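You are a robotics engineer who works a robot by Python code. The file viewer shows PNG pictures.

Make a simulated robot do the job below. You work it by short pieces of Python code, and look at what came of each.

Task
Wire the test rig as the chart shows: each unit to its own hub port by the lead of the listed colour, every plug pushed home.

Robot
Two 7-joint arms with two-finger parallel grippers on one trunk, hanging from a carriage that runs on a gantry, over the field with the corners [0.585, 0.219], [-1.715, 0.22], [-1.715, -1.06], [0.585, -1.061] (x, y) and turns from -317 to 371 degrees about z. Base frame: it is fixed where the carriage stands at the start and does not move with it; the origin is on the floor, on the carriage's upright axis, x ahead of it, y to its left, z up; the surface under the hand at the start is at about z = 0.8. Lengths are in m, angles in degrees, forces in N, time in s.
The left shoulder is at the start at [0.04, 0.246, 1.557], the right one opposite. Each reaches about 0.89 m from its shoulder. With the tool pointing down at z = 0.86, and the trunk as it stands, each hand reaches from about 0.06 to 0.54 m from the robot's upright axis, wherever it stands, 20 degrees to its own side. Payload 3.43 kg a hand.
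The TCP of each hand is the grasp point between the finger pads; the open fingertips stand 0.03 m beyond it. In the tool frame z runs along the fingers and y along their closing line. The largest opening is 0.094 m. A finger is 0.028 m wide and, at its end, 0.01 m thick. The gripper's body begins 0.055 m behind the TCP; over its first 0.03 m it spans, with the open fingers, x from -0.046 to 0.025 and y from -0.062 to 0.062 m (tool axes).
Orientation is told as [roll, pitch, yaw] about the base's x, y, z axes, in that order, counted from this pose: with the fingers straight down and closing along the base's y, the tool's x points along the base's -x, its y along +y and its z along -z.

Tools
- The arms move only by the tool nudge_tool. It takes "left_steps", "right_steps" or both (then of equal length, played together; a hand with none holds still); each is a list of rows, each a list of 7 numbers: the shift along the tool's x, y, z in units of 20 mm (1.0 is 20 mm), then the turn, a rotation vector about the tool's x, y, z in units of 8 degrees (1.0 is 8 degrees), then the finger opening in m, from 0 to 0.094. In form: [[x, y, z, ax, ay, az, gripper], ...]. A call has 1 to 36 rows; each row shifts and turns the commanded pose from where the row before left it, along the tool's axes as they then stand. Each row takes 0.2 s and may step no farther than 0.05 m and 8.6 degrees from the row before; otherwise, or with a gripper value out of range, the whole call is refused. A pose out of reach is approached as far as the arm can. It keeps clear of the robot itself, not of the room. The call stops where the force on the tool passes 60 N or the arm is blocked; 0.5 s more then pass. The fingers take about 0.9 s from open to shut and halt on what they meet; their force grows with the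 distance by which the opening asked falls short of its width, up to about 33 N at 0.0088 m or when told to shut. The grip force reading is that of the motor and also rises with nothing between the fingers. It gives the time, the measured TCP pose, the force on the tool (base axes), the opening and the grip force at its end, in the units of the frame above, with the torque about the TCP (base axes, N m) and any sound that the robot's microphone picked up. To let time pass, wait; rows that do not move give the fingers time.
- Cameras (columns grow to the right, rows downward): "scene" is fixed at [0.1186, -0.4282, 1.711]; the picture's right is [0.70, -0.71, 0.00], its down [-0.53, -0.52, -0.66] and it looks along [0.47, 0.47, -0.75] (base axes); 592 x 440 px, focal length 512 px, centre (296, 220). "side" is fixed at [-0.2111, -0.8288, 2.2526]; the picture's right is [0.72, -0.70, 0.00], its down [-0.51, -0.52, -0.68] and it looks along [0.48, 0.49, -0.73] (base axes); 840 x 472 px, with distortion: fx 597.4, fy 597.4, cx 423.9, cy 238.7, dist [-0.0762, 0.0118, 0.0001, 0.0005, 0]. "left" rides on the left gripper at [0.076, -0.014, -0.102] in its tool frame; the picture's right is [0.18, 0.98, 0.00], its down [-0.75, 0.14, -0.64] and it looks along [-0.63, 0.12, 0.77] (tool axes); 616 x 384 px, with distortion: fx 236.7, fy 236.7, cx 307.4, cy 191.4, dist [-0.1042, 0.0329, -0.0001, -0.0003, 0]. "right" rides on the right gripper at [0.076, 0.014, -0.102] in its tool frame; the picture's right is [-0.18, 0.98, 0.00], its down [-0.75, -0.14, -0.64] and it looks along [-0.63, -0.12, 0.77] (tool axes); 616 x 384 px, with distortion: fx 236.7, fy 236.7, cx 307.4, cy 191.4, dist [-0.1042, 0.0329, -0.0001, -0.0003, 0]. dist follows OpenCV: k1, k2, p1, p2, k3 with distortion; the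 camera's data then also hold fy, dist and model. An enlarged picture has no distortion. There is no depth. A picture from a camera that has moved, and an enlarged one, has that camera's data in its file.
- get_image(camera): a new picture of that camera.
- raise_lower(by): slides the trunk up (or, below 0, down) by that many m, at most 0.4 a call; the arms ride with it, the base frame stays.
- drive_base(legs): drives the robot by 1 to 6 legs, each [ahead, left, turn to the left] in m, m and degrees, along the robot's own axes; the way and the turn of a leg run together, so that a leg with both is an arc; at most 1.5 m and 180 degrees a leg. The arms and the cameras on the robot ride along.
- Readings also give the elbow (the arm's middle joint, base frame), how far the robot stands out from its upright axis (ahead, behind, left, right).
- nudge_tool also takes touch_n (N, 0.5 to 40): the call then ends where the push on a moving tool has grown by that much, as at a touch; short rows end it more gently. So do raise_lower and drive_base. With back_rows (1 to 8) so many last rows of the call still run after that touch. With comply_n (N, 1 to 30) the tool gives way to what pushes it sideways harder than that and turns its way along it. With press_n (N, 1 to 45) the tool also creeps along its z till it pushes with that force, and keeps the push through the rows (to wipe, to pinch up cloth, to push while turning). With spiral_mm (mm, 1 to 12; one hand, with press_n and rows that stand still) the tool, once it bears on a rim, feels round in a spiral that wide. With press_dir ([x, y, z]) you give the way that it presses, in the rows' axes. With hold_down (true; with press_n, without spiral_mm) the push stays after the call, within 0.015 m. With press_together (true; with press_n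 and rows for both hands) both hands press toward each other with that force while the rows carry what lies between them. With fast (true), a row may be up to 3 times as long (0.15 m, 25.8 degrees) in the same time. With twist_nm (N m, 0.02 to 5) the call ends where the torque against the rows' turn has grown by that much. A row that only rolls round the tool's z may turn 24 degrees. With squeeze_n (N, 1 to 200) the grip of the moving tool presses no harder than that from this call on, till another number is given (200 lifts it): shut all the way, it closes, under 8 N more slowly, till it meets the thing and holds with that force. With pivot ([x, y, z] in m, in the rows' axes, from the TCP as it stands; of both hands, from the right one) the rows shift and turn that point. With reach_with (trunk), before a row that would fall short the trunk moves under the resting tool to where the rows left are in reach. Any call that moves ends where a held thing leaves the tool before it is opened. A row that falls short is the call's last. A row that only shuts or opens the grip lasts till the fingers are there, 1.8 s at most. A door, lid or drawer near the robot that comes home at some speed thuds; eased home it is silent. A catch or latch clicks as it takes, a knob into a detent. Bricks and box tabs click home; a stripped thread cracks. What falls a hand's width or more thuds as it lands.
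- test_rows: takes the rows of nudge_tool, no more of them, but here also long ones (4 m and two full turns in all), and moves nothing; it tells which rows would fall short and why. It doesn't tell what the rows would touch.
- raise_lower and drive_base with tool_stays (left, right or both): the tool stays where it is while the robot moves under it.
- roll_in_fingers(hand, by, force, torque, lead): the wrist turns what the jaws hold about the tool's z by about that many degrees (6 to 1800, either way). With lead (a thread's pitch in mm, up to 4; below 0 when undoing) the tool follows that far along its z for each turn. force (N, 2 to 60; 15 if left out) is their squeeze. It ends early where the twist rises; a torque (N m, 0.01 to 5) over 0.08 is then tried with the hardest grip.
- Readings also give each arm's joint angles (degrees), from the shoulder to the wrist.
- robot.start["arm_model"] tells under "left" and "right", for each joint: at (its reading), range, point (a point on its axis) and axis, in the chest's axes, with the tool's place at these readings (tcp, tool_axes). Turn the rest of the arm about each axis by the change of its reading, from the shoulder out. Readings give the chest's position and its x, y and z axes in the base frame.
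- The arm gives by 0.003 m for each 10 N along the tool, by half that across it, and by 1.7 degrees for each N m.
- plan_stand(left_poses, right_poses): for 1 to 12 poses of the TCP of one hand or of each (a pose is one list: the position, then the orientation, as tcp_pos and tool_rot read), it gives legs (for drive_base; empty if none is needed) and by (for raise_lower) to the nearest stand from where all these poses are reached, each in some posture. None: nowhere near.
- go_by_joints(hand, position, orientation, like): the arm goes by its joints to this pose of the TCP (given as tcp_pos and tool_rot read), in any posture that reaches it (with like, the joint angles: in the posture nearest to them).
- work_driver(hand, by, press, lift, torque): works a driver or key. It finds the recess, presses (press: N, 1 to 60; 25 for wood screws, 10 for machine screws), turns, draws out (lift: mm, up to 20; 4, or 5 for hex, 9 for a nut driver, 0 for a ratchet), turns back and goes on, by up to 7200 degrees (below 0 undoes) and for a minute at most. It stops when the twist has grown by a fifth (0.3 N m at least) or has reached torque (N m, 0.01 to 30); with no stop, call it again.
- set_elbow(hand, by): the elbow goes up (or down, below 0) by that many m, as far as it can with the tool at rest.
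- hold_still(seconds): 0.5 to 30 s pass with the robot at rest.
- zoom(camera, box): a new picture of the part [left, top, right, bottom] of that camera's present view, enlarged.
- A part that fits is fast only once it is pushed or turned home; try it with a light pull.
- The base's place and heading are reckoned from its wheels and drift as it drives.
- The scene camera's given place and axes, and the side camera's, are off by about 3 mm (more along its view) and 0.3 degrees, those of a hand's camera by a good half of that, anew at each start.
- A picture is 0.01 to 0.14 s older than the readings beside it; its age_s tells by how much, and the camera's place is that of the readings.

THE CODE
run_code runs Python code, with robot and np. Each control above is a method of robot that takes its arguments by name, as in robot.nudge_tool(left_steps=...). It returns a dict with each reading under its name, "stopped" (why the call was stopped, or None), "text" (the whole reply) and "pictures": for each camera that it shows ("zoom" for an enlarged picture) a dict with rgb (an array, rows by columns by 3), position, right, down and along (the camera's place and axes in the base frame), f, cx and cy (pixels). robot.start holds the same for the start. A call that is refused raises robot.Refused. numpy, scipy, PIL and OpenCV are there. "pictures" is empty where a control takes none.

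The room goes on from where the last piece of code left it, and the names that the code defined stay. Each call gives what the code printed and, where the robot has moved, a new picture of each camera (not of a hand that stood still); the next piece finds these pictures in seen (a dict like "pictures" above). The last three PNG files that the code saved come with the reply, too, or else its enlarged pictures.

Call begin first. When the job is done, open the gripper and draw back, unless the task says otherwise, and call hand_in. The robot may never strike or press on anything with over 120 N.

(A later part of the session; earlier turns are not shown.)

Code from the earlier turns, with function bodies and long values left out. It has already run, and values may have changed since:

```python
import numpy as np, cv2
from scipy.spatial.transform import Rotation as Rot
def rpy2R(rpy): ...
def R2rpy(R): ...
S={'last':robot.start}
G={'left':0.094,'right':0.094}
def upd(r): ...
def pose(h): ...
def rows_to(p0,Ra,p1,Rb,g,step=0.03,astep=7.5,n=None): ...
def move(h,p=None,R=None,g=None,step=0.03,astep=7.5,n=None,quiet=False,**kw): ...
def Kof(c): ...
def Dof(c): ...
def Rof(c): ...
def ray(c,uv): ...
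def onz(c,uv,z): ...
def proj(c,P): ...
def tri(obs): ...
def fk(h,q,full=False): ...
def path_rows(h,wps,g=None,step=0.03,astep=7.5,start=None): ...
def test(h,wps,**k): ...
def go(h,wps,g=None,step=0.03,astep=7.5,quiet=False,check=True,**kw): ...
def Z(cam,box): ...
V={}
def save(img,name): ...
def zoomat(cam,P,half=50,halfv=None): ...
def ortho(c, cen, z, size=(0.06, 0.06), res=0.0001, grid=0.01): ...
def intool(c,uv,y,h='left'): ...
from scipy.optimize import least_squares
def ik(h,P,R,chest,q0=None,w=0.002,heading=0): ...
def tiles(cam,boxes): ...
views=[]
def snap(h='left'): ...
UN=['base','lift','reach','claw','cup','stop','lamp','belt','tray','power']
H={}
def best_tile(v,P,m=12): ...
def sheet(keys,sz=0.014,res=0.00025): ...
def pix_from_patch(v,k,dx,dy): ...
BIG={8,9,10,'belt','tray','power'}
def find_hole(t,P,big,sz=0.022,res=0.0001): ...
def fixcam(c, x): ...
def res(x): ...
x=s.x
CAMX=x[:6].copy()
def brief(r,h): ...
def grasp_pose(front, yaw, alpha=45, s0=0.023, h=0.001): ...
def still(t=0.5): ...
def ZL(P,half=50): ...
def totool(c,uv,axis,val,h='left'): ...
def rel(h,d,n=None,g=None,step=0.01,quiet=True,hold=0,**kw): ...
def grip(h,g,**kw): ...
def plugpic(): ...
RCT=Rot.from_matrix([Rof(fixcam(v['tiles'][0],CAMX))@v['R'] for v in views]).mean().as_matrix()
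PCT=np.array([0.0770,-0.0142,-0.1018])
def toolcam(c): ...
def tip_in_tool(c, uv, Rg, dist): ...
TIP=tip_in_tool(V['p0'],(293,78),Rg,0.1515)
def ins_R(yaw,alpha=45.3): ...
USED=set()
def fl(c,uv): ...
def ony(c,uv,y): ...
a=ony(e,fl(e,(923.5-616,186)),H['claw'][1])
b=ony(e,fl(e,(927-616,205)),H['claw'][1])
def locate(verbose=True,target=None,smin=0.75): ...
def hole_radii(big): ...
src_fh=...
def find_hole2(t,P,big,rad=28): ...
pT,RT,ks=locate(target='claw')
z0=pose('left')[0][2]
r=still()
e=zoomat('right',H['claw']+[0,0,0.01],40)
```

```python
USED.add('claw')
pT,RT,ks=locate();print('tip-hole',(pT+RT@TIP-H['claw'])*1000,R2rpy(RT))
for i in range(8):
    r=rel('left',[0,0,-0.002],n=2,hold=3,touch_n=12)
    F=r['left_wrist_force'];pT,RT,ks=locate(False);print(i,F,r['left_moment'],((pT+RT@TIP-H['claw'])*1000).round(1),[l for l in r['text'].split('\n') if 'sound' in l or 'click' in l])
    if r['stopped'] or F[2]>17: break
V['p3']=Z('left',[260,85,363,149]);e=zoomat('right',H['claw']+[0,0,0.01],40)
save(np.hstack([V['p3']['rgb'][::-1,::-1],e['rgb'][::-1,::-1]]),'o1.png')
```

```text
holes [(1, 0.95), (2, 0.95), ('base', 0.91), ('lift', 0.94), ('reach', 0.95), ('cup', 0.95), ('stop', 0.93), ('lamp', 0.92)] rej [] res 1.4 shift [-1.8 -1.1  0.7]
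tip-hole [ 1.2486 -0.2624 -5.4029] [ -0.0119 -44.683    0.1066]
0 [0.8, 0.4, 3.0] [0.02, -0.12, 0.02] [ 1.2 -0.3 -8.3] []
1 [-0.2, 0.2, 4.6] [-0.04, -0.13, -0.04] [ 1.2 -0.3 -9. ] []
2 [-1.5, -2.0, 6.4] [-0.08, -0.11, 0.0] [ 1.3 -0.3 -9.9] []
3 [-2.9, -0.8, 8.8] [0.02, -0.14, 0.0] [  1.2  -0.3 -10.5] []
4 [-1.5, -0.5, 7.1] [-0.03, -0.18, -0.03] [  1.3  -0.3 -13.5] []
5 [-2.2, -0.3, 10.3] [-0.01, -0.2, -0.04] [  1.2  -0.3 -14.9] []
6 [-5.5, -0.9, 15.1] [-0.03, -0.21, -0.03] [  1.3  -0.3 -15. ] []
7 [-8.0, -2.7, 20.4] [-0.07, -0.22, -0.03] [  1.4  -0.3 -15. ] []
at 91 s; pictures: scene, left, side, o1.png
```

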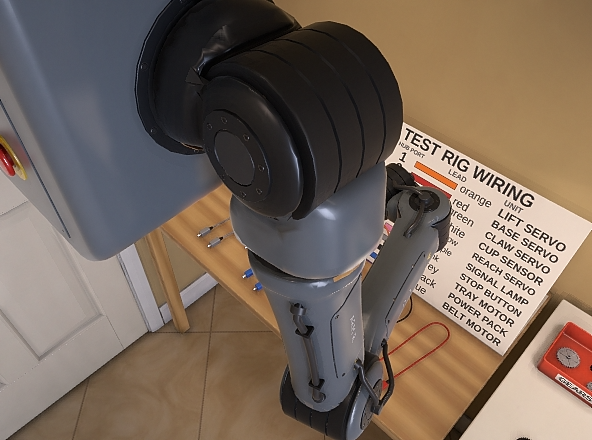

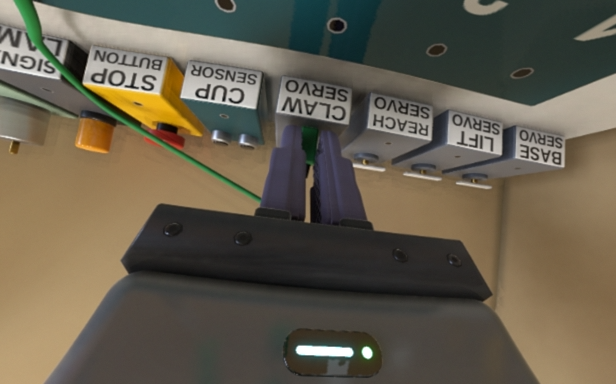

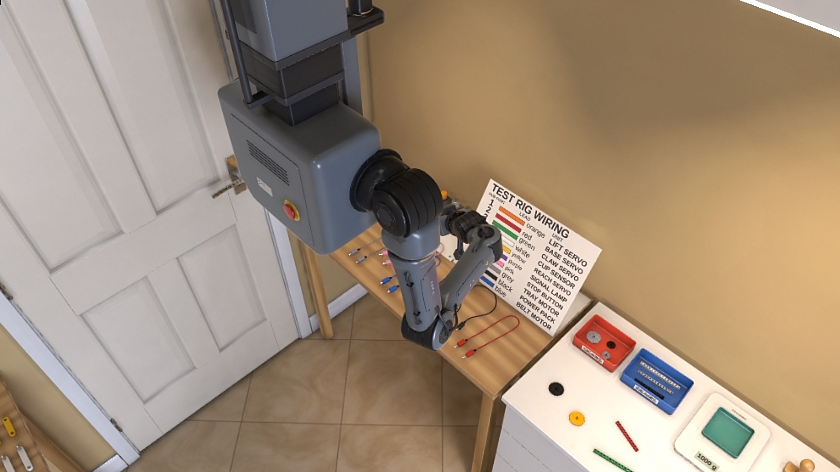

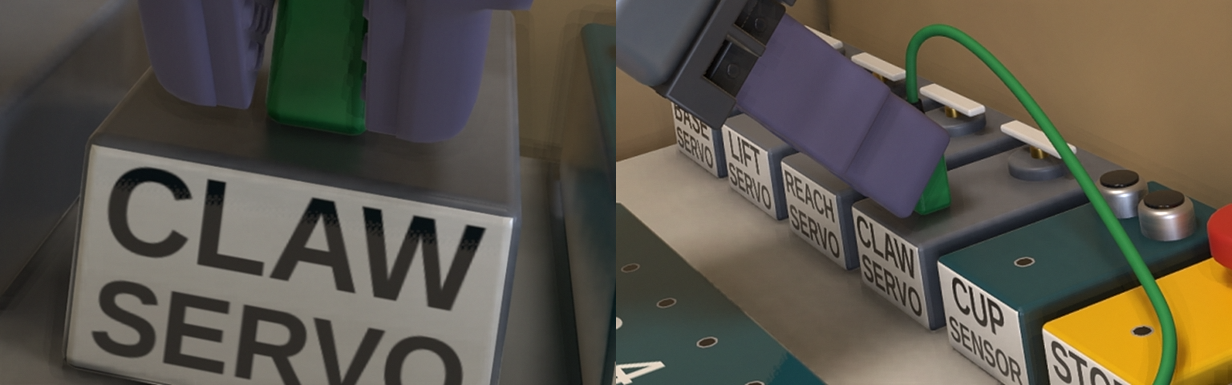

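```python
r=rel('left',[0,0,0.007],n=3,hold=3,quiet=False)
grip('left',0.024)
p,R=pose('left')
rel('left',-R[:,2]*0.03+[0,0,0.005],step=0.008);still()
a=zoomat('left',H['claw']+[0,0,0.01],50);e=zoomat('right',H['claw']+[0,0,0.01],40)
r=go('left',[([0.76,0.36,0.96],[0,-35,0]),([0.68,0.33,0.93],[0,0,0])],g=0.06);still()
V['b1']=ZL([0.68,0.30,0.81],110)
save(np.hstack([a['rgb'][::-1,::-1],e['rgb'][::-1,::-1]]),'o1.png')
d=zoomat('right',[0.74,0.32,0.83],90)
save(np.hstack([V['b1']['rgb'][::-1,::-1],d['rgb'][::-1,::-1]]),'o2.png')
```

```text
left t 92.1 pos [0.8235, 0.3786, 0.8688] rot [0.3, -44.8, -0.2] F [0.5, 1.6, 4.5] M [0.03, -0.15, 0.05] gap 0.0108 gf 33.2 stop None
left t 94.0 pos [0.8224, 0.3774, 0.87] rot [0.5, -44.9, -0.4] F [0.1, -0.2, -0.2] M [0.02, 0.01, 0.02] gap 0.024 gf 0.1 stop None
left t 98.0 pos [0.6799, 0.3299, 0.9302] rot [0.1, 0.0, 0.1] F [0.9, 1.2, -0.1] M [0.03, 0.0, -0.02] gap 0.0598 gf 0.0 stop None
at 99 s; pictures: scene, left, side, o1.png, o2.png
```

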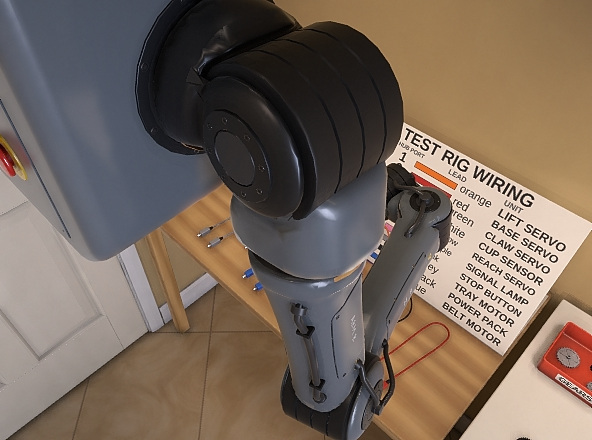

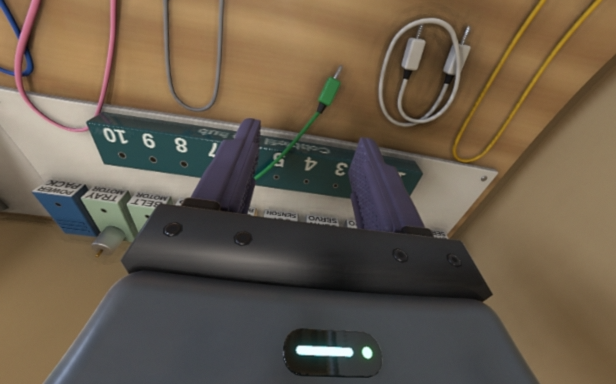

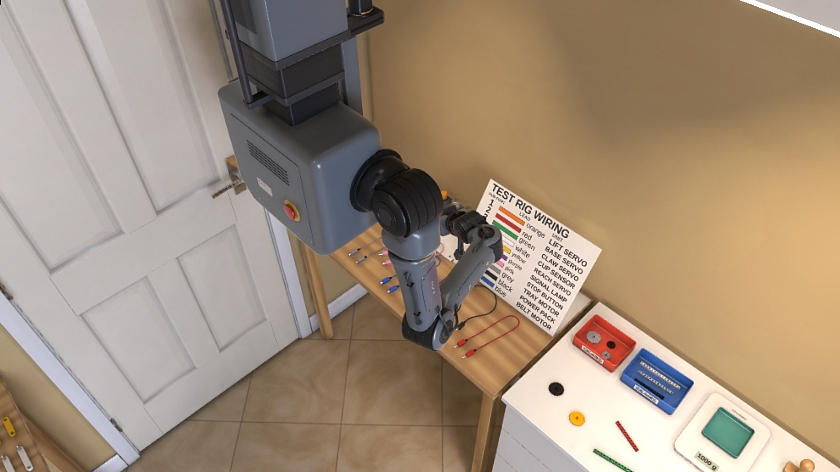

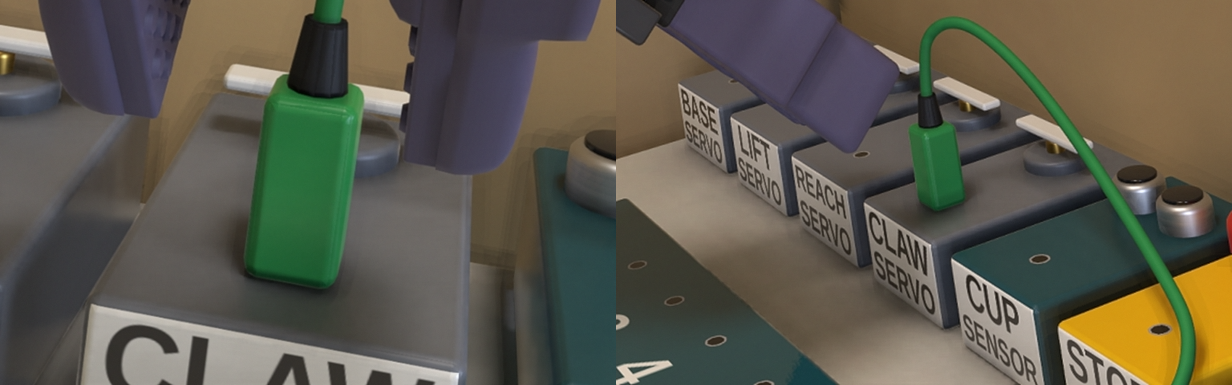

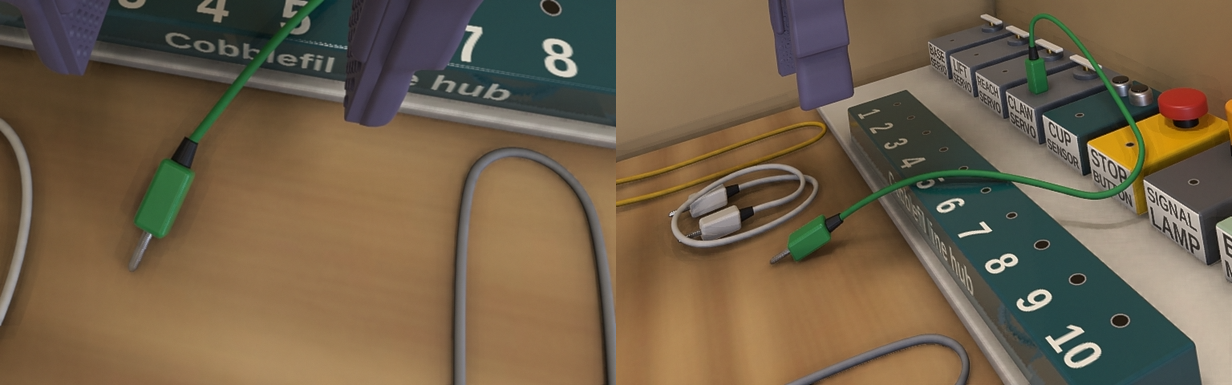

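```python
b1=V['b1']
T,e1=tri([(b1,fl(b1,(132,270))),(d,fl(d,(770-616,263)))]);B,e2=tri([(b1,fl(b1,(190,140))),(d,fl(d,(841-616,218)))])
print(T,e1,B,e2,np.linalg.norm(B-T))
def axis_angles(T,B):
    b=(B-T)/np.linalg.norm(B-T);return np.degrees(np.arctan2(b[1],b[0])),np.degrees(np.arcsin(b[2]))
print(axis_angles(T,B))
r=go('left',[([0.63,0.40,0.89],[0,-10,-10])],g=0.08);still()
V['b2']=ZL((T+B)/2,60)
save(V['b2']['rgb'][::-1,::-1],'o2.png')
```

```text
[0.6457 0.3518 0.8023] [0.0034375265936469972, 0.0034375265936468975] [0.6875 0.3406 0.817 ] [0.003480375912917767, 0.0034803759129177713] 0.04579571900454946
(np.float64(-15.063295504308606), np.float64(18.76539151858222))
left t 99.8 pos [0.6318, 0.3985, 0.8915] rot [0.1, -10.1, -10.1] F [0.8, -0.7, 0.4] M [-0.02, 0.03, -0.01] gap 0.0796 gf 0.0 stop None
at 100 s; pictures: scene, left, side, o2.png
```

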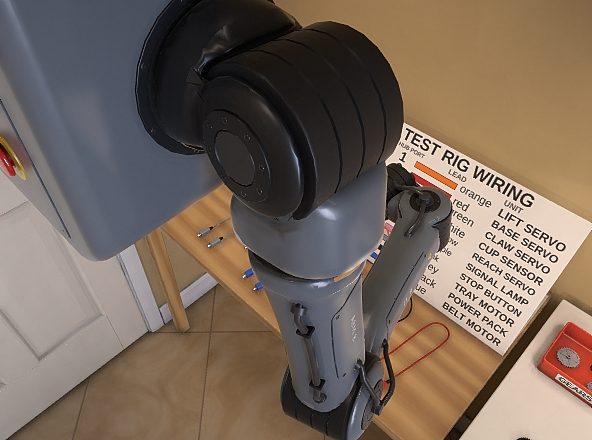

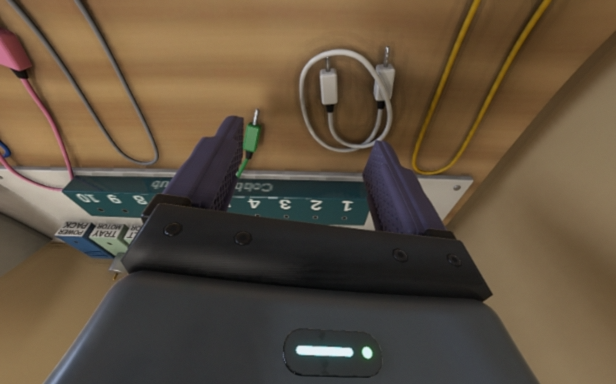

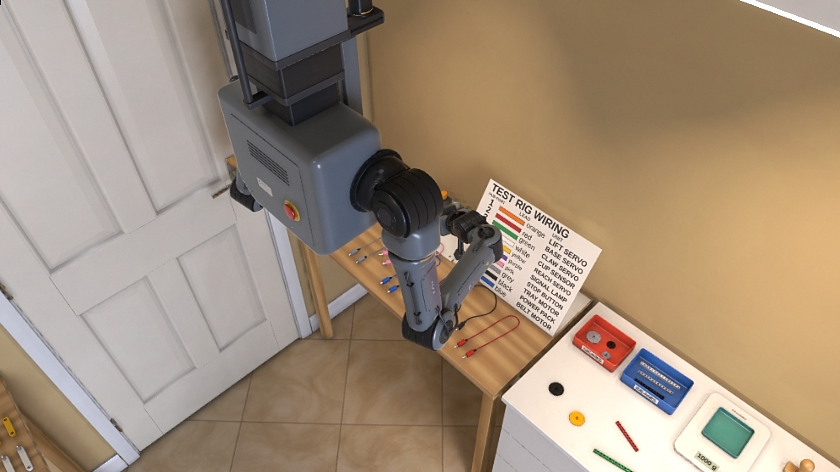

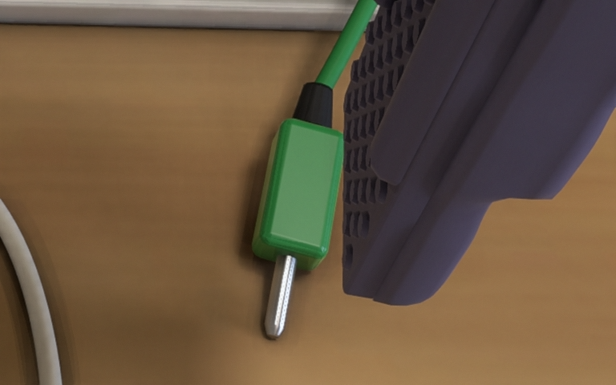

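```python
b2=V['b2']
T,e1=tri([(b1,fl(b1,(132,270))),(b2,fl(b2,(273,338)))]);B,e2=tri([(b1,fl(b1,(190,141))),(b2,fl(b2,(319,87)))])
print(T,e1,B,e2,np.linalg.norm(B-T),axis_angles(T,B))
AL=45.3
A_T=np.array([np.cos(np.radians(AL)),0,np.sin(np.radians(AL))]);U_T=np.array([np.sin(np.radians(AL)),0,-np.cos(np.radians(AL))])
TIP_STD=np.array([0.0198,-0.0003,0.0541]);FACE_STD=TIP_STD-0.0145*A_T
yaw,elev=axis_angles(T,B)
R=rpy2R([0,AL-elev,yaw]);Pg=T-R@TIP_STD;print(Pg,'corner',Pg+R@np.array([-0.011,0,0.030]))
print(ik('left',Pg,R,np.array(S['last']['chest position'])))
r=go('left',[(Pg+[0,0,0.05],R),(Pg+[0,0,0.025],R)],g=0.03,step=0.02);still();print(r['left_joint angles'])
V['b3']=ZL((T+B)/2,60)
im=V['b3']['rgb'].copy()
for Q in (T,B): cv2.circle(im,tuple(int(v) for v in proj(V['b3'],Q)),3,(255,0,0),1)
d=zoomat('right',[0.70,0.35,0.84],70)
save(np.hstack([im[::-1,::-1],d['rgb'][::-1,::-1]]),'o2.png')
```

```text
[0.6427 0.3523 0.7987] [5.614635226129672e-05, 5.614635226117361e-05] [0.6833 0.3402 0.8174] [3.583176330287081e-05, 3.5831763302763006e-05] 0.04624900530414893 (np.float64(-16.557387443379735), np.float64(23.882291154729124))
[0.6794 0.3417 0.8418] corner [0.6788 0.3419 0.8099]
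(array([ 15.,   8.,   0.,  51., -10., -86., -11.]), 0.0, array([0.43, 0.3 , 1.19]))
left t 102.1 pos [0.6776, 0.342, 0.8658] rot [-0.2, 21.4, -16.5] F [0.2, -0.2, -0.5] M [-0.03, -0.03, 0.06] gap 0.0296 gf 0.0 stop None
[17.4, 11.6, 3.0, 50.5, -45.6, -87.9, 20.6]
at 103 s; pictures: scene, left, side, o2.png
```

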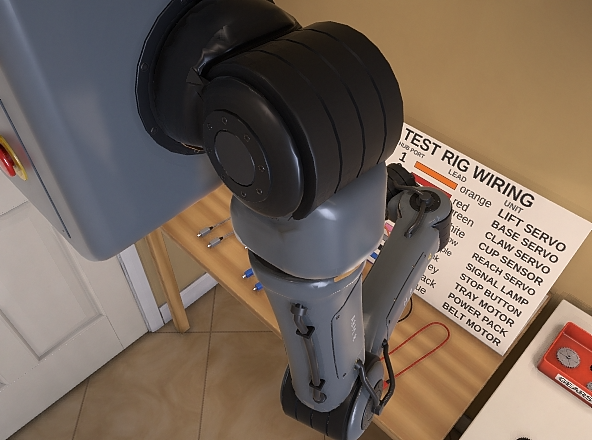

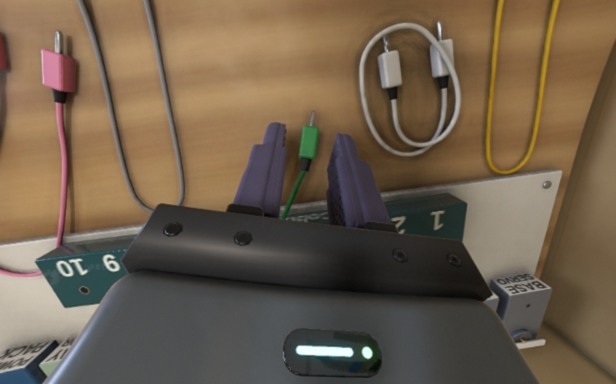

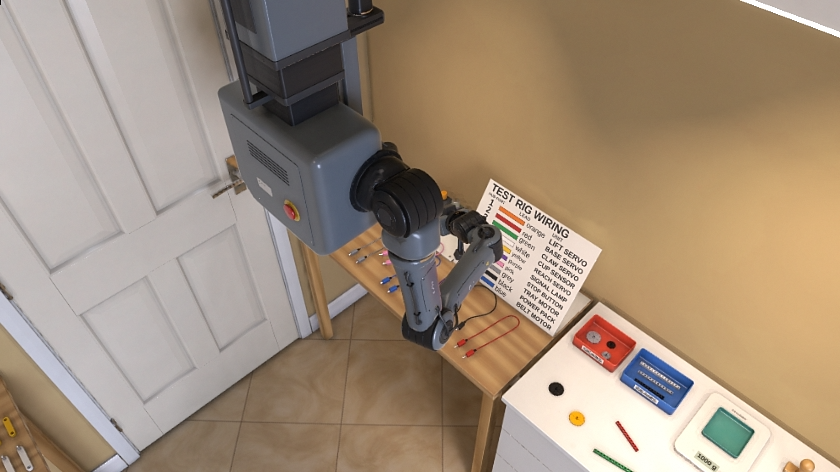

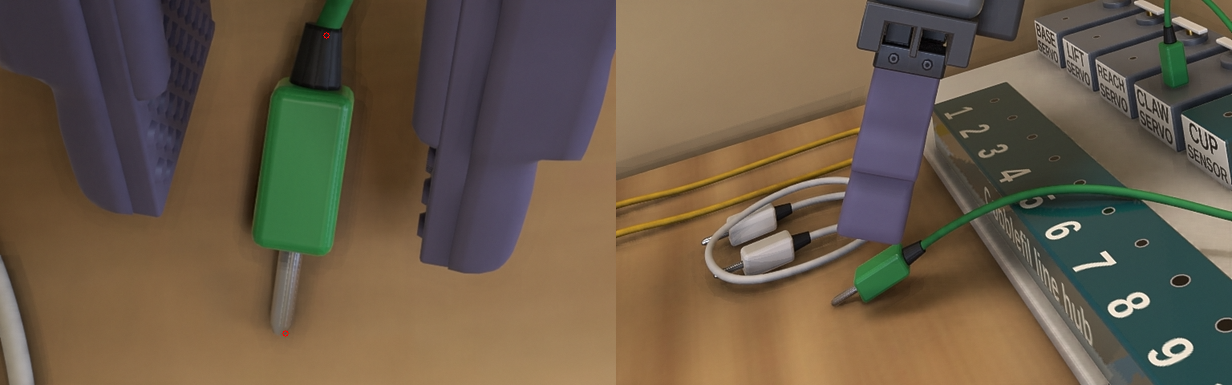

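```python
b3=V['b3']
T,e1=tri([(b1,fl(b1,(132,270))),(b2,fl(b2,(273,338))),(b3,fl(b3,(279,335)))]);B,e2=tri([(b1,fl(b1,(190,141))),(b2,fl(b2,(319,87))),(b3,fl(b3,(328,27)))])
print(T,e1,B,e2,np.linalg.norm(B-T),axis_angles(T,B))
T=onz(b3,fl(b3,(279,335)),0.8008);print(T)
yaw,elev=axis_angles(T,B);print(yaw,elev)
R=rpy2R([0,AL-21,yaw]);Pg=T-R@TIP_STD+[0,0,-0.0005]
r=go('left',[(Pg+[0,0,0.012],R)],g=0.026,step=0.01)
r=go('left',[(Pg,R)],step=0.003,touch_n=4);still()
a=plugpic()
grip('left',0.0);still()
V['p0']=plugpic();V['p0pose']=pose('left')
d=zoomat('right',[0.67,0.35,0.82],50)
save(np.hstack([a['rgb'][:,150:-150],V['p0']['rgb'][:,150:-150],d['rgb'][::-1,::-1]]),'o2.png')
```

```text
[0.6425 0.3526 0.7993] [0.0003910797746047389, 0.0002337382455069092, 0.0005459342731359879] [0.6841 0.34   0.8165] [0.000593230577610642, 0.00011396857616528258, 0.0005685884695265043] 0.04677103296130985 (np.float64(-16.848460694476397), np.float64(21.702016475820933))
[0.6424 0.353  0.8008]
-17.332306540886876 19.843035505760312
left t 103.5 pos [0.6818, 0.3414, 0.852] rot [-0.1, 24.5, -17.3] F [0.6, -0.2, 1.0] M [0.02, 0.0, 0.05] gap 0.0259 gf 0.1 stop None
left t 104.7 pos [0.6816, 0.3416, 0.8437] rot [0.0, 24.5, -17.3] F [-0.5, 0.5, 0.9] M [0.02, -0.05, 0.01] gap 0.0259 gf 0.0 stop None
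left t 106.2 pos [0.6817, 0.3416, 0.8439] rot [0.0, 24.5, -17.3] F [0.1, 1.1, 0.0] M [0.04, -0.02, 0.06] gap 0.0107 gf 32.5 stop None
at 107 s; pictures: scene, left, side, o2.png
```

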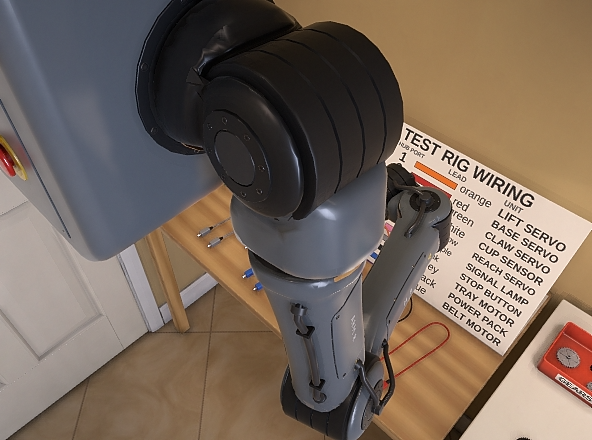

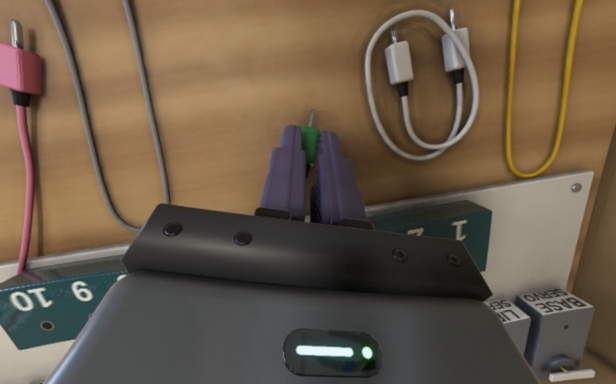

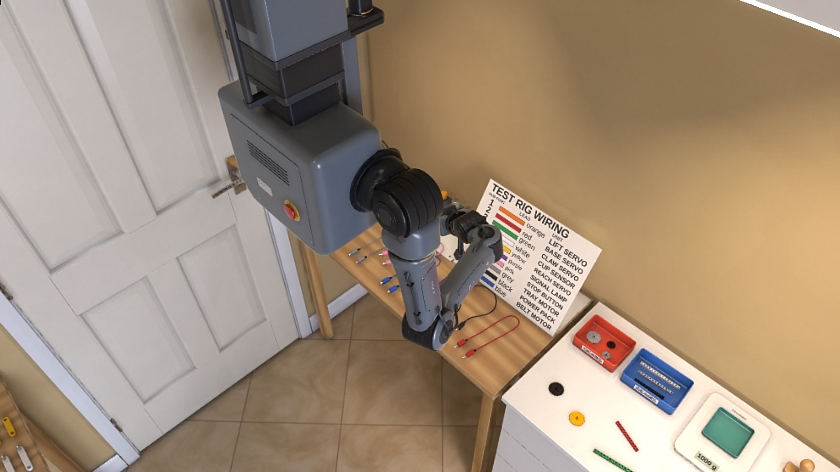

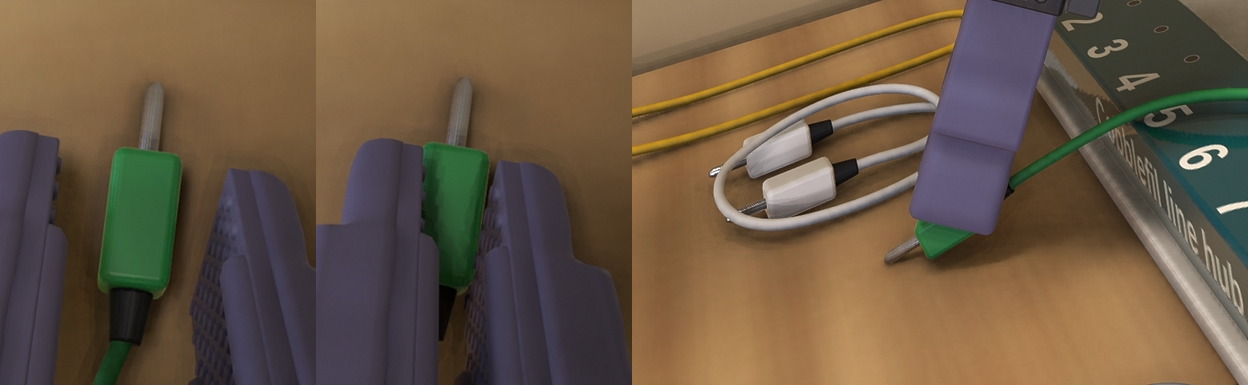

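```python
p,Rg=V['p0pose']
camz=((p+Rg@PCT)[2]+V['p0']['position'][2])/2
TIP=tip_in_tool(V['p0'],(298,77),Rg,camz-0.8012);print(TIP,TIP-TIP_STD)
def locate_cam(cam,smin=0.75,tol=0.008,rng=0.7,verbose=True):
    # correction of another camera against the socket map; returns function that fixes a picture
    full=robot.get_image(camera=cam)['pictures'][cam];O=[]
    for k,P in H.items():
        if k in USED: continue
        Xc=Rof(full)@(P-full['position'])
        if Xc[2]<0.03: continue
        uv=proj(full,P);d=P-full['position']
        if not(25<uv[0]<591 and 10<uv[1]<220 and -d[2]/np.linalg.norm(d)>0.22 and np.linalg.norm(d)<rng): continue
        u=np.clip(uv[0],50,566);v=np.clip(uv[1],31,353)
        t=Z(cam,[u-50,v-31,u+50,v+31]);q,s=find_hole2(t,P,k in BIG,rad=int(t['f']*tol/Xc[2]))
        if s>smin: O.append((k,t,q,s))
    def f(x):
        o=[(proj(fixcam(t,x),H[k])-uv)/0.4 for k,t,uv,s in O]
        return np.r_[np.concatenate(o) if o else [],x[:3]/0.003,x[3:]/np.radians(0.3)]
    s=least_squares(f,np.zeros(6),loss='soft_l1',f_scale=2,x_scale=0.001)
    if verbose: print(cam,'holes',[o[0] for o in O],'res',np.abs(s.fun[:-6]).max().round(1) if O else None,(s.x[:3]*1000).round(1),np.degrees(s.x[3:]).round(2))
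    return s.x
def align(k,dz,it=3,tol=0.00035,verbose=True):
    for i in range(it):
        still();pT,RT,ks=locate(verbose and i==0,target=k);e=pT+RT@TIP-H[k]-[0,0,dz]
        if verbose: print('  err',(e*1000).round(2),len(ks))
        if np.linalg.norm(e[:2])<tol and abs(e[2])<0.001: break
        rel('left',-e,hold=1,step=0.005)
    else:
        still();pT,RT,ks=locate(False,target=k);e=pT+RT@TIP-H[k]-[0,0,dz]
        if verbose: print('  err',(e*1000).round(2),len(ks))
    return pT,RT
def sidecheck(k,pT,RT,name='o1.png',L=0.0145,at=None):
    xr=locate_cam('right')
    tip=pT+RT@TIP
    e=fixcam(zoomat('right',tip+[0,0,0.012],50),xr)
    # rectified side view in the plane through the pin, across the hand's heading
    b=RT@-U_T;b[2]=0;b/=np.linalg.norm(b)
    res=0.0001;us=(np.arange(400)-200)*res;vs=0.040-np.arange(520)*res
    P=tip+us[None,:,None]*b+vs[:,None,None]*np.array([0,0,1.])
    uv=proj(e,P.reshape(-1,3)).reshape(520,400,2).astype('f4')
    im=cv2.remap(np.ascontiguousarray(e['rgb']),uv[...,0],uv[...,1],cv2.INTER_CUBIC)
    for j in range(150,251,10): cv2.line(im,(j,425),(j,432 if j!=200 else 445),(255,255,0),1)
    for a,b_ in [((200,410),(200,425)),((200,0),(200,20)),((165,400),(175,400)),((225,400),(235,400)),((200,int(400-L/res)-25),(200,int(400-L/res)-10))]: cv2.line(im,a,b_,(255,0,0),1)
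    c=Z('left',[245,70,385,175]);l=cv2.resize(c['rgb'],(832,520))[:,180:-180].copy()
    save(np.hstack([im,l[::-1,::-1]]),name);return e
Ri=ins_R(0)
tgt=H[3]+[0,0,0.008]-Ri@TIP
p,R=pose('left')
r=go('left',[(p+[0,0,0.03],R),([0.69,0.36,0.92],Ri),(tgt+[0,0,0.025],Ri),(tgt,Ri)],step=0.015,astep=4);print(r['left_joint angles'])
pT,RT=align(3,0.005)
e=sidecheck(3,pT,RT)
d=zoomat('right',[0.78,0.33,0.85],100);save(d['rgb'][::-1,::-1],'o2.png')
```

```text
[0.02   0.0002 0.0545] [0.0002 0.0005 0.0004]
left t 112.4 pos [0.7286, 0.3731, 0.8913] rot [0.1, -44.7, -0.4] F [-0.7, -0.5, -0.5] M [0.0, -0.02, 0.0] gap 0.0107 gf 32.9 stop None
[-12.4, 19.0, 0.4, 80.7, -11.7, -21.5, 20.0]
holes [(1, 0.96), (2, 0.94), (3, 0.84), (4, 0.95), (5, 0.95), (6, 0.95), (7, 0.95), (8, 0.96)] rej [] res 0.6 shift [-2.1 -1.4  0.7]
  err [-2.69 -1.33  2.36] 8
  err [0.06 0.11 0.25] 8
right holes [2, 3, 4, 5, 6, 7, 8, 9, 10, 'lift', 'reach', 'cup', 'stop', 'lamp', 'belt', 'tray'] res 0.9 [ 4.  -1.1 -4.6] [-0.19  0.06 -0.21]
at 114 s; pictures: scene, left, side, o1.png, o2.png
```

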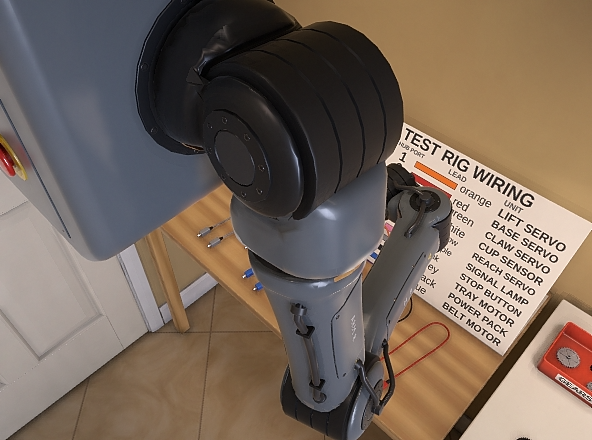

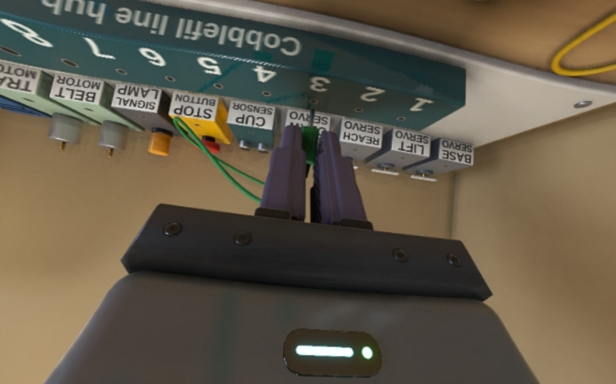

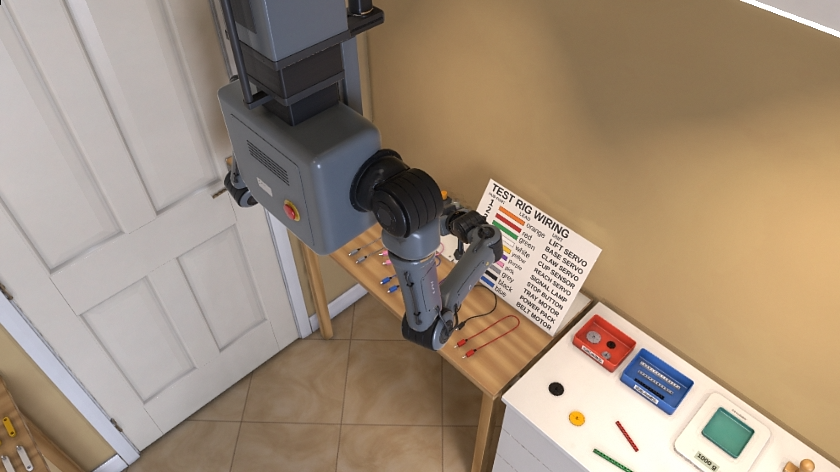

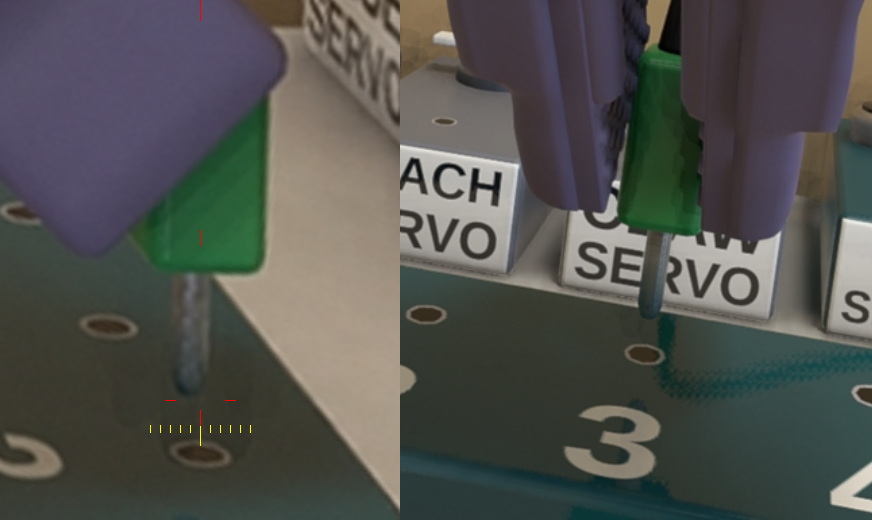

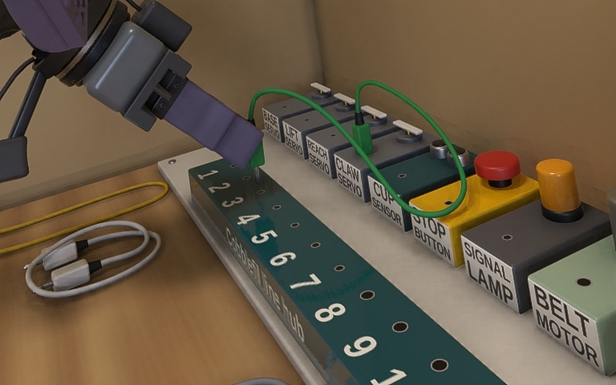

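```python
def fixtip(db,dz):
    global TIP
    TIP=TIP-db*0.001*U_T-dz*0.001*A_T
def insert(k,L=0.0145,Fmax=19):
    pT,RT=align(k,0.003,verbose=False);e=pT+RT@TIP-H[k];print('start',(e*1000).round(2))
    if np.linalg.norm(e[:2])>0.0008: print('NOT ALIGNED');return False
    USED.add(k)
    r=rel('left',[0,0,-e[2]-0.004],step=0.001,touch_n=3.5,hold=2)
    still();pT,RT,ks=locate(False);e=pT+RT@TIP-H[k];print('enter',(e*1000).round(1),S['last']['left_wrist_force'],len(ks))
    if e[2]>-0.0022:
        print('NOT ENTERED');USED.discard(k);rel('left',[0,0,0.005],hold=1);return False
    b=RT@-U_T;b[2]=0
    for i in range(14):
        rem=L+e[2];st=0.004 if rem>0.0045 and i<3 else 0.002
        F0=S['last']['left_wrist_force'][2]
        r=rel('left',np.array([0,0,-st])-b*(0.0004 if F0>5 else 0),step=0.001,hold=4,touch_n=14)
        F=r['left_wrist_force'];pT,RT,ks=locate(False);e=pT+RT@TIP-H[k];print('  ',F,(e*1000).round(1),len(ks),[l for l in r['text'].split('\n') if 'sound' in l or 'click' in l])
        if F[2]>Fmax or r['stopped']: break
    return e[2]<-(L-0.001)
def release(g=0.022,back=0.03):
    F=S['last']['left_wrist_force'];p,R=pose('left');b=R@-U_T;b[2]=0
    rel('left',[0,0,max(0,(F[2]-3))*0.00038],n=3,hold=2)
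    G['left']=g;upd(robot.nudge_tool(left_steps=[[0,0,0,0,0,0,g]]*2))
    r=rel('left',-R[:,2]*back+[0,0,0.005],step=0.008,touch_n=8);still()
def seatpic(k,name='o1.png'):
    a=zoomat('left',H[k]+[0,0,0.012],50);e=zoomat('right',H[k]+[0,0,0.012],50)
    save(np.hstack([a['rgb'][::-1,::-1][:,100:-100],e['rgb'][::-1,::-1][:,100:-100]]),name)
fixtip(-1.1,0.5)
ok=insert(3);print(ok)
if ok: release();seatpic(3)
```

```text
start [-0.37 -0.66  3.63]
enter [ 0.3  0.1 -3.8] [0.3, -1.2, 1.5] 7
   [0.4, -0.3, 3.2] [ 0.2  0.1 -7.7] 7 []
   [-0.7, 0.0, 7.1] [ 0.3  0.1 -9.1] 8 []
   [1.0, -0.5, 7.8] [  0.3   0.1 -11.7] 8 []
   [-0.2, 0.8, 7.9] [  0.1   0.1 -14.2] 7 []
   [-1.7, 0.0, 13.8] [  0.2   0.2 -14.3] 7 []
   [-3.5, -2.0, 21.8] [  0.2   0.2 -14.4] 7 []
True
at 135 s; pictures: scene, left, side, o1.png
```

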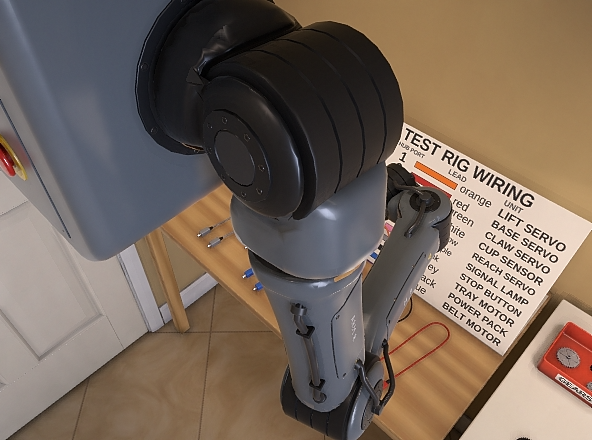

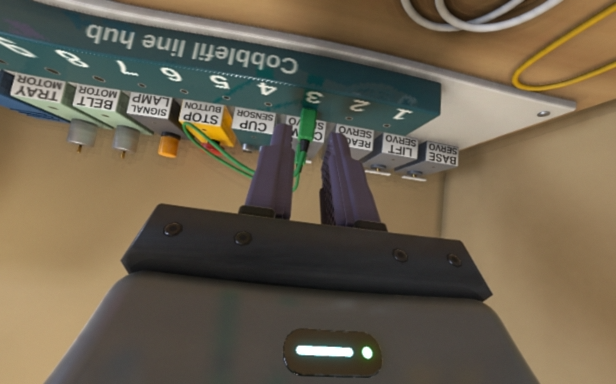

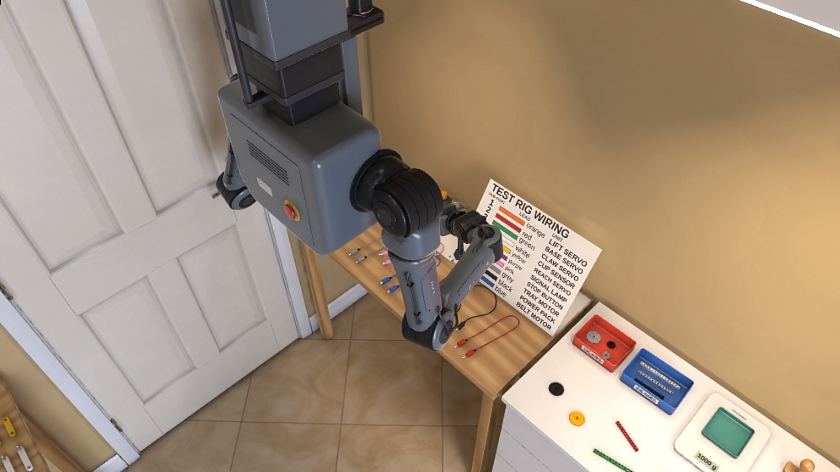

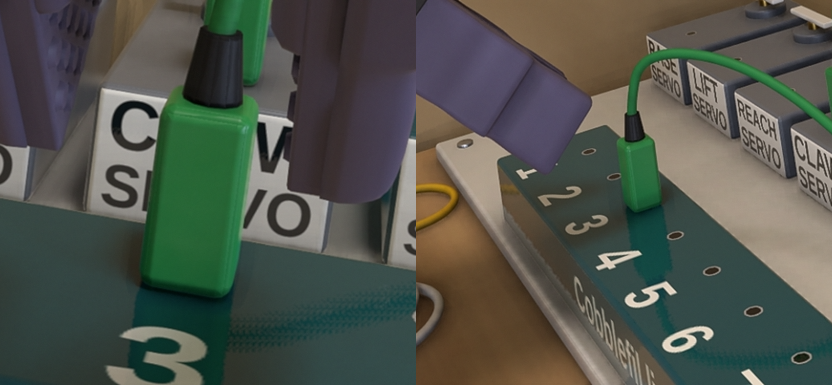

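```python
XBA=x.copy()
def vtile(vi,P,m=12):
    t=best_tile(views[vi],P,m)
    return t and fixcam(t,XBA[:6]+XBA[66+6*vi:72+6*vi])
def patch(c,P,eu,ev,su,sv,res=0.0002):
    nu,nv=int(round(su/res)),int(round(sv/res))
    us=(np.arange(nu)-(nu-1)/2)*res;vs=(np.arange(nv)-(nv-1)/2)*res
    Q=(P+us[None,:,None]*eu+vs[:,None,None]*ev).reshape(-1,3)
    X=(Q-c['position'])@Rof(c).T
    u=(X[:,0]/X[:,2]*c['f']+c['cx']).reshape(nv,nu).astype('f4');v=(X[:,1]/X[:,2]*c['f']+c['cy']).reshape(nv,nu).astype('f4')
    return cv2.remap(np.ascontiguousarray(c['rgb']),u,v,cv2.INTER_CUBIC)
EY=np.array([0,-1.,0]);EZ=np.array([0,0,-1.]);EX=np.array([-1.,0,0])
def gray(a): return a.astype('f4').sum(2)
def match(big,ref):
    m=cv2.matchTemplate(gray(big),gray(ref),cv2.TM_CCOEFF_NORMED);_,s,_,(j,i)=cv2.minMaxLoc(m)
    if not(0<i<m.shape[0]-1 and 0<j<m.shape[1]-1): return 0,0,0
    dj=0.5*(m[i,j-1]-m[i,j+1])/(m[i,j-1]-2*s+m[i,j+1]);di=0.5*(m[i-1,j]-m[i+1,j])/(m[i-1,j]-2*s+m[i+1,j])
    return j+dj-(m.shape[1]-1)/2,i+di-(m.shape[0]-1)/2,s
ims=[]
for xp in (0.820,0.824,0.828):
    row=[]
    for vi in (2,6,7,8,9):
        P=np.array([xp,H['claw'][1],0.819]);t=vtile(vi,P)
        row.append(patch(t,P,EY,EZ,0.048,0.036) if t else np.zeros((180,240,3),'u1'))
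    ims.append(np.hstack(row))
row=[]
for k in (1,2,3,4,10):
    P=H[k]+[-0.018,0,0];t=vtile(2,P);row.append(patch(t,P,EY,EX,0.048,0.036))
ims.append(np.hstack(row))
save(np.vstack(ims),'o1.png')
```

```text
at 135 s; pictures: o1.png
```

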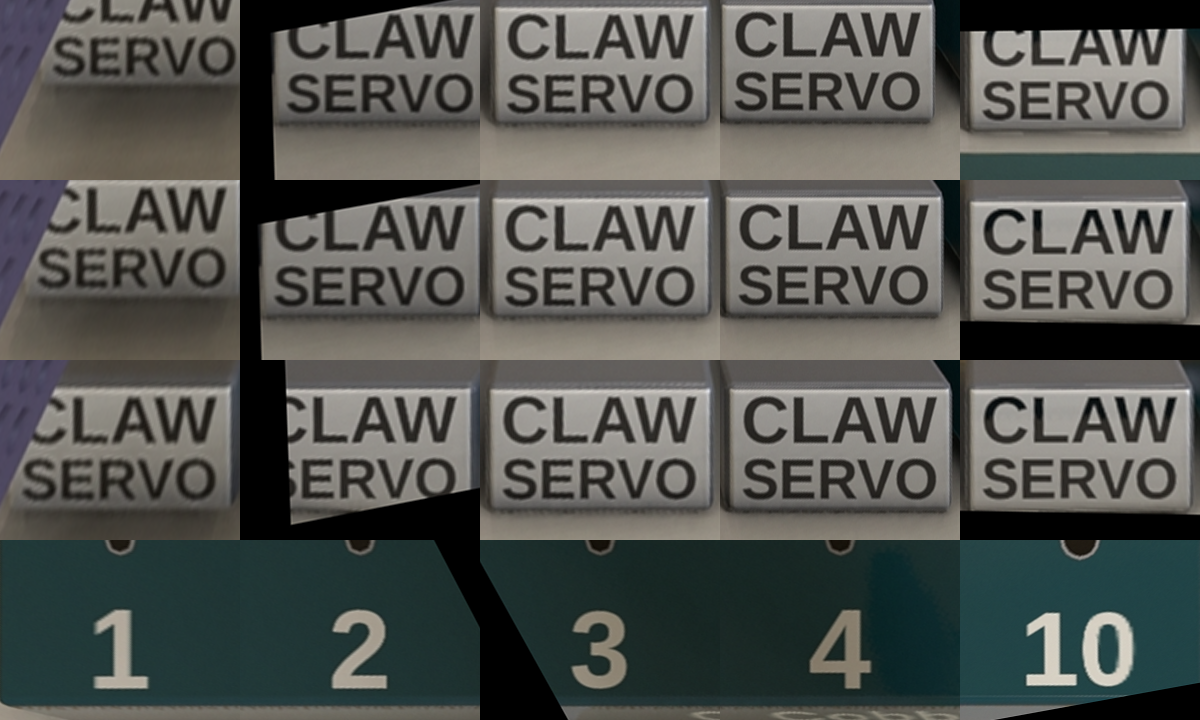

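```python
LM={}
for k in range(1,11): LM['n%d'%k]=dict(P=H[k]+[-0.022,0,0],eu=EY,ev=EX,su=0.025,sv=0.019)
for u in UN: LM['L'+u]=dict(P=np.array([H[u][0]-0.0168,H[u][1],0.8255]),eu=EY,ev=EZ,su=0.040,sv=0.012)
def inside(t,L,mg=0):
    cs=[L['P']+a*(L['su']/2+mg)*L['eu']+b*(L['sv']/2+mg)*L['ev'] for a in(-1,1) for b in(-1,1)]
    if min((np.array(cs)-t['position'])@t['along'])<0.02: return False
    uv=proj(t,cs);hh,ww=t['rgb'].shape[:2];return uv.min()>1 and uv[:,0].max()<ww-2 and uv[:,1].max()<hh-2
def vt(vi,L):
    for t in views[vi]['tiles']:
        t=fixcam(t,XBA[:6]+XBA[66+6*vi:72+6*vi])
        if inside(t,L): return t
def quality(t,L):
    d=L['P']-t['position'];n=np.cross(L['eu'],L['ev']);return abs(d@n)/np.linalg.norm(d)**2*np.linalg.norm(d)/(d@t['along'])
obs2=[]
for n,L in LM.items():
    ts={vi:vt(vi,L) for vi in range(len(views))};ts={a:b for a,b in ts.items() if b is not None and quality(b,L)>1.5}
    small={vi:patch(t,L['P'],L['eu'],L['ev'],L['su'],L['sv']) for vi,t in ts.items()}
    big={vi:patch(t,L['P'],L['eu'],L['ev'],L['su']+0.006,L['sv']+0.006) for vi,t in ts.items()}
    sc_={a:[match(big[b],small[a]) for b in ts] for a in ts}
    good={a:sum(m[2]>0.9 for m in sc_[a]) for a in ts}
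    ref=max(ts,key=lambda a:(good[a]>=max(good.values())-1,quality(ts[a],L)))
    L['ref']=small[ref]
    for b,m in zip(ts,sc_[ref]):
        if m[2]>0.85: obs2.append((b,n,ts[b],proj(ts[b],L['P']+0.0002*(m[0]*L['eu']+m[1]*L['ev'])),m[2]))
for vi in range(len(views)):
    for k in H:
        t=vtile(vi,H[k],30)
        if not t: continue
        d=H[k]-t['position']
        if -d[2]/np.linalg.norm(d)<0.25: continue
        q,s=find_hole2(t,H[k],k in BIG,rad=8)
        if s>0.8: obs2.append((vi,k,t,q,s))
print(len(obs2))
allk=list(H)+list(LM);P0=np.array([H[k] if k in H else LM[k]['P'] for k in allk])
vi_=np.array([o[0] for o in obs2]);ki=np.array([allk.index(o[1]) for o in obs2])
RC=np.array([Rof(o[2]) for o in obs2]);PC=np.array([o[2]['position'] for o in obs2]);FF=np.array([o[2]['f'] for o in obs2])
UV=np.array([(o[3]-[o[2]['cx'],o[2]['cy']])/o[2]['f'] for o in obs2])
nv=len(views)
def res2(x):
    e=x[:6*nv].reshape(nv,6);P=P0+x[6*nv:].reshape(-1,3)
    X=np.einsum('nij,nj->ni',RC,P[ki]-PC)-e[vi_,:3];X=Rot.from_rotvec(e[vi_,3:]).apply(X)
    tot=e+XBA[66:].reshape(nv,6)
    return np.r_[((X[:,:2]/X[:,2:]-UV)*FF[:,None]/0.25).ravel(),(tot[:,:3]/0.001).ravel(),(tot[:,3:]/np.radians(0.1)).ravel(),x[6*nv:]/0.001]
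s=least_squares(res2,np.zeros(6*nv+3*len(allk)),loss='soft_l1',x_scale=0.001)
dP=s.x[6*nv:].reshape(-1,3);print('rms px',np.sqrt(np.mean(s.fun[:2*len(obs2)]**2))*0.25)
for i,k in enumerate(allk):
    if k in H: H[k]=P0[i]+dP[i]
    else: LM[k]['P']=P0[i]+dP[i]
print([(k,int((ki==i).sum()),(dP[i]*1000).round(1).tolist()) for i,k in enumerate(allk)])
save(np.vstack([np.hstack([cv2.resize(LM[n]['ref'],(100,76)) for n in list(LM)[:10]]),np.hstack([cv2.resize(LM[n]['ref'],(100,30)) for n in list(LM)[10:]])]),'o1.png')
```

```text
277
rms px 0.08466430903920114
[(1, 8, [0.0, -0.1, 0.1]), (2, 8, [0.0, 0.0, 0.1]), (3, 9, [-0.0, 0.0, 0.1]), (4, 9, [-0.0, 0.1, 0.1]), (5, 7, [-0.0, 0.1, 0.1]), (6, 9, [-0.0, 0.1, 0.1]), (7, 8, [0.0, 0.0, 0.0]), (8, 9, [0.1, 0.1, -0.1]), (9, 7, [0.0, 0.0, -0.0]), (10, 6, [0.1, -0.0, -0.1]), ('base', 7, [-0.1, -0.2, 0.2]), ('lift', 8, [0.1, -0.0, 0.1]), ('reach', 9, [0.0, -0.0, 0.1]), ('claw', 11, [0.1, 0.0, 0.1]), ('cup', 9, [0.1, 0.0, 0.1]), ('stop', 7, [0.2, 0.1, -0.1]), ('lamp', 6, [0.1, -0.0, 0.0]), ('belt', 8, [0.1, 0.0, 0.0]), ('tray', 5, [0.1, -0.2, -0.1]), ('power', 4, [0.2, -0.3, -0.1]), ('n1', 7, [0.3, -0.1, -0.1]), ('n2', 5, [0.2, 0.1, -0.2]), ('n3', 6, [0.3, 0.1, -0.2]), ('n4', 7, [0.3, 0.0, -0.2]), ('n5', 7, [0.1, 0.2, -0.2]), ('n6', 7, [0.1, 0.1, -0.2]), ('n7', 6, [0.1, 0.1, -0.3]), ('n8', 3, [0.1, 0.1, -0.4]), ('n9', 5, [0.1, 0.0, -0.3]), ('n10', 3, [0.1, -0.1, -0.4]), ('Lbase', 5, [-0.1, -0.0, 0.1]), ('Llift', 5, [-0.1, -0.0, 0.2]), ('Lreach', 7, [-0.1, -0.0, 0.2]), ('Lclaw', 10, [-0.1, 0.0, 0.2]), ('Lcup', 8, [-0.0, 0.1, 0.2]), ('Lstop', 7, [0.1, 0.0, 0.0]), ('Llamp', 7, [-0.1, 0.0, 0.1]), ('Lbelt', 9, [-0.2, 0.0, 0.1]), ('Ltray', 5, [-0.1, -0.0, 0.1]), ('Lpower', 4, [0.1, -0.2, -0.1])]
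at 135 s; pictures: o1.png
```

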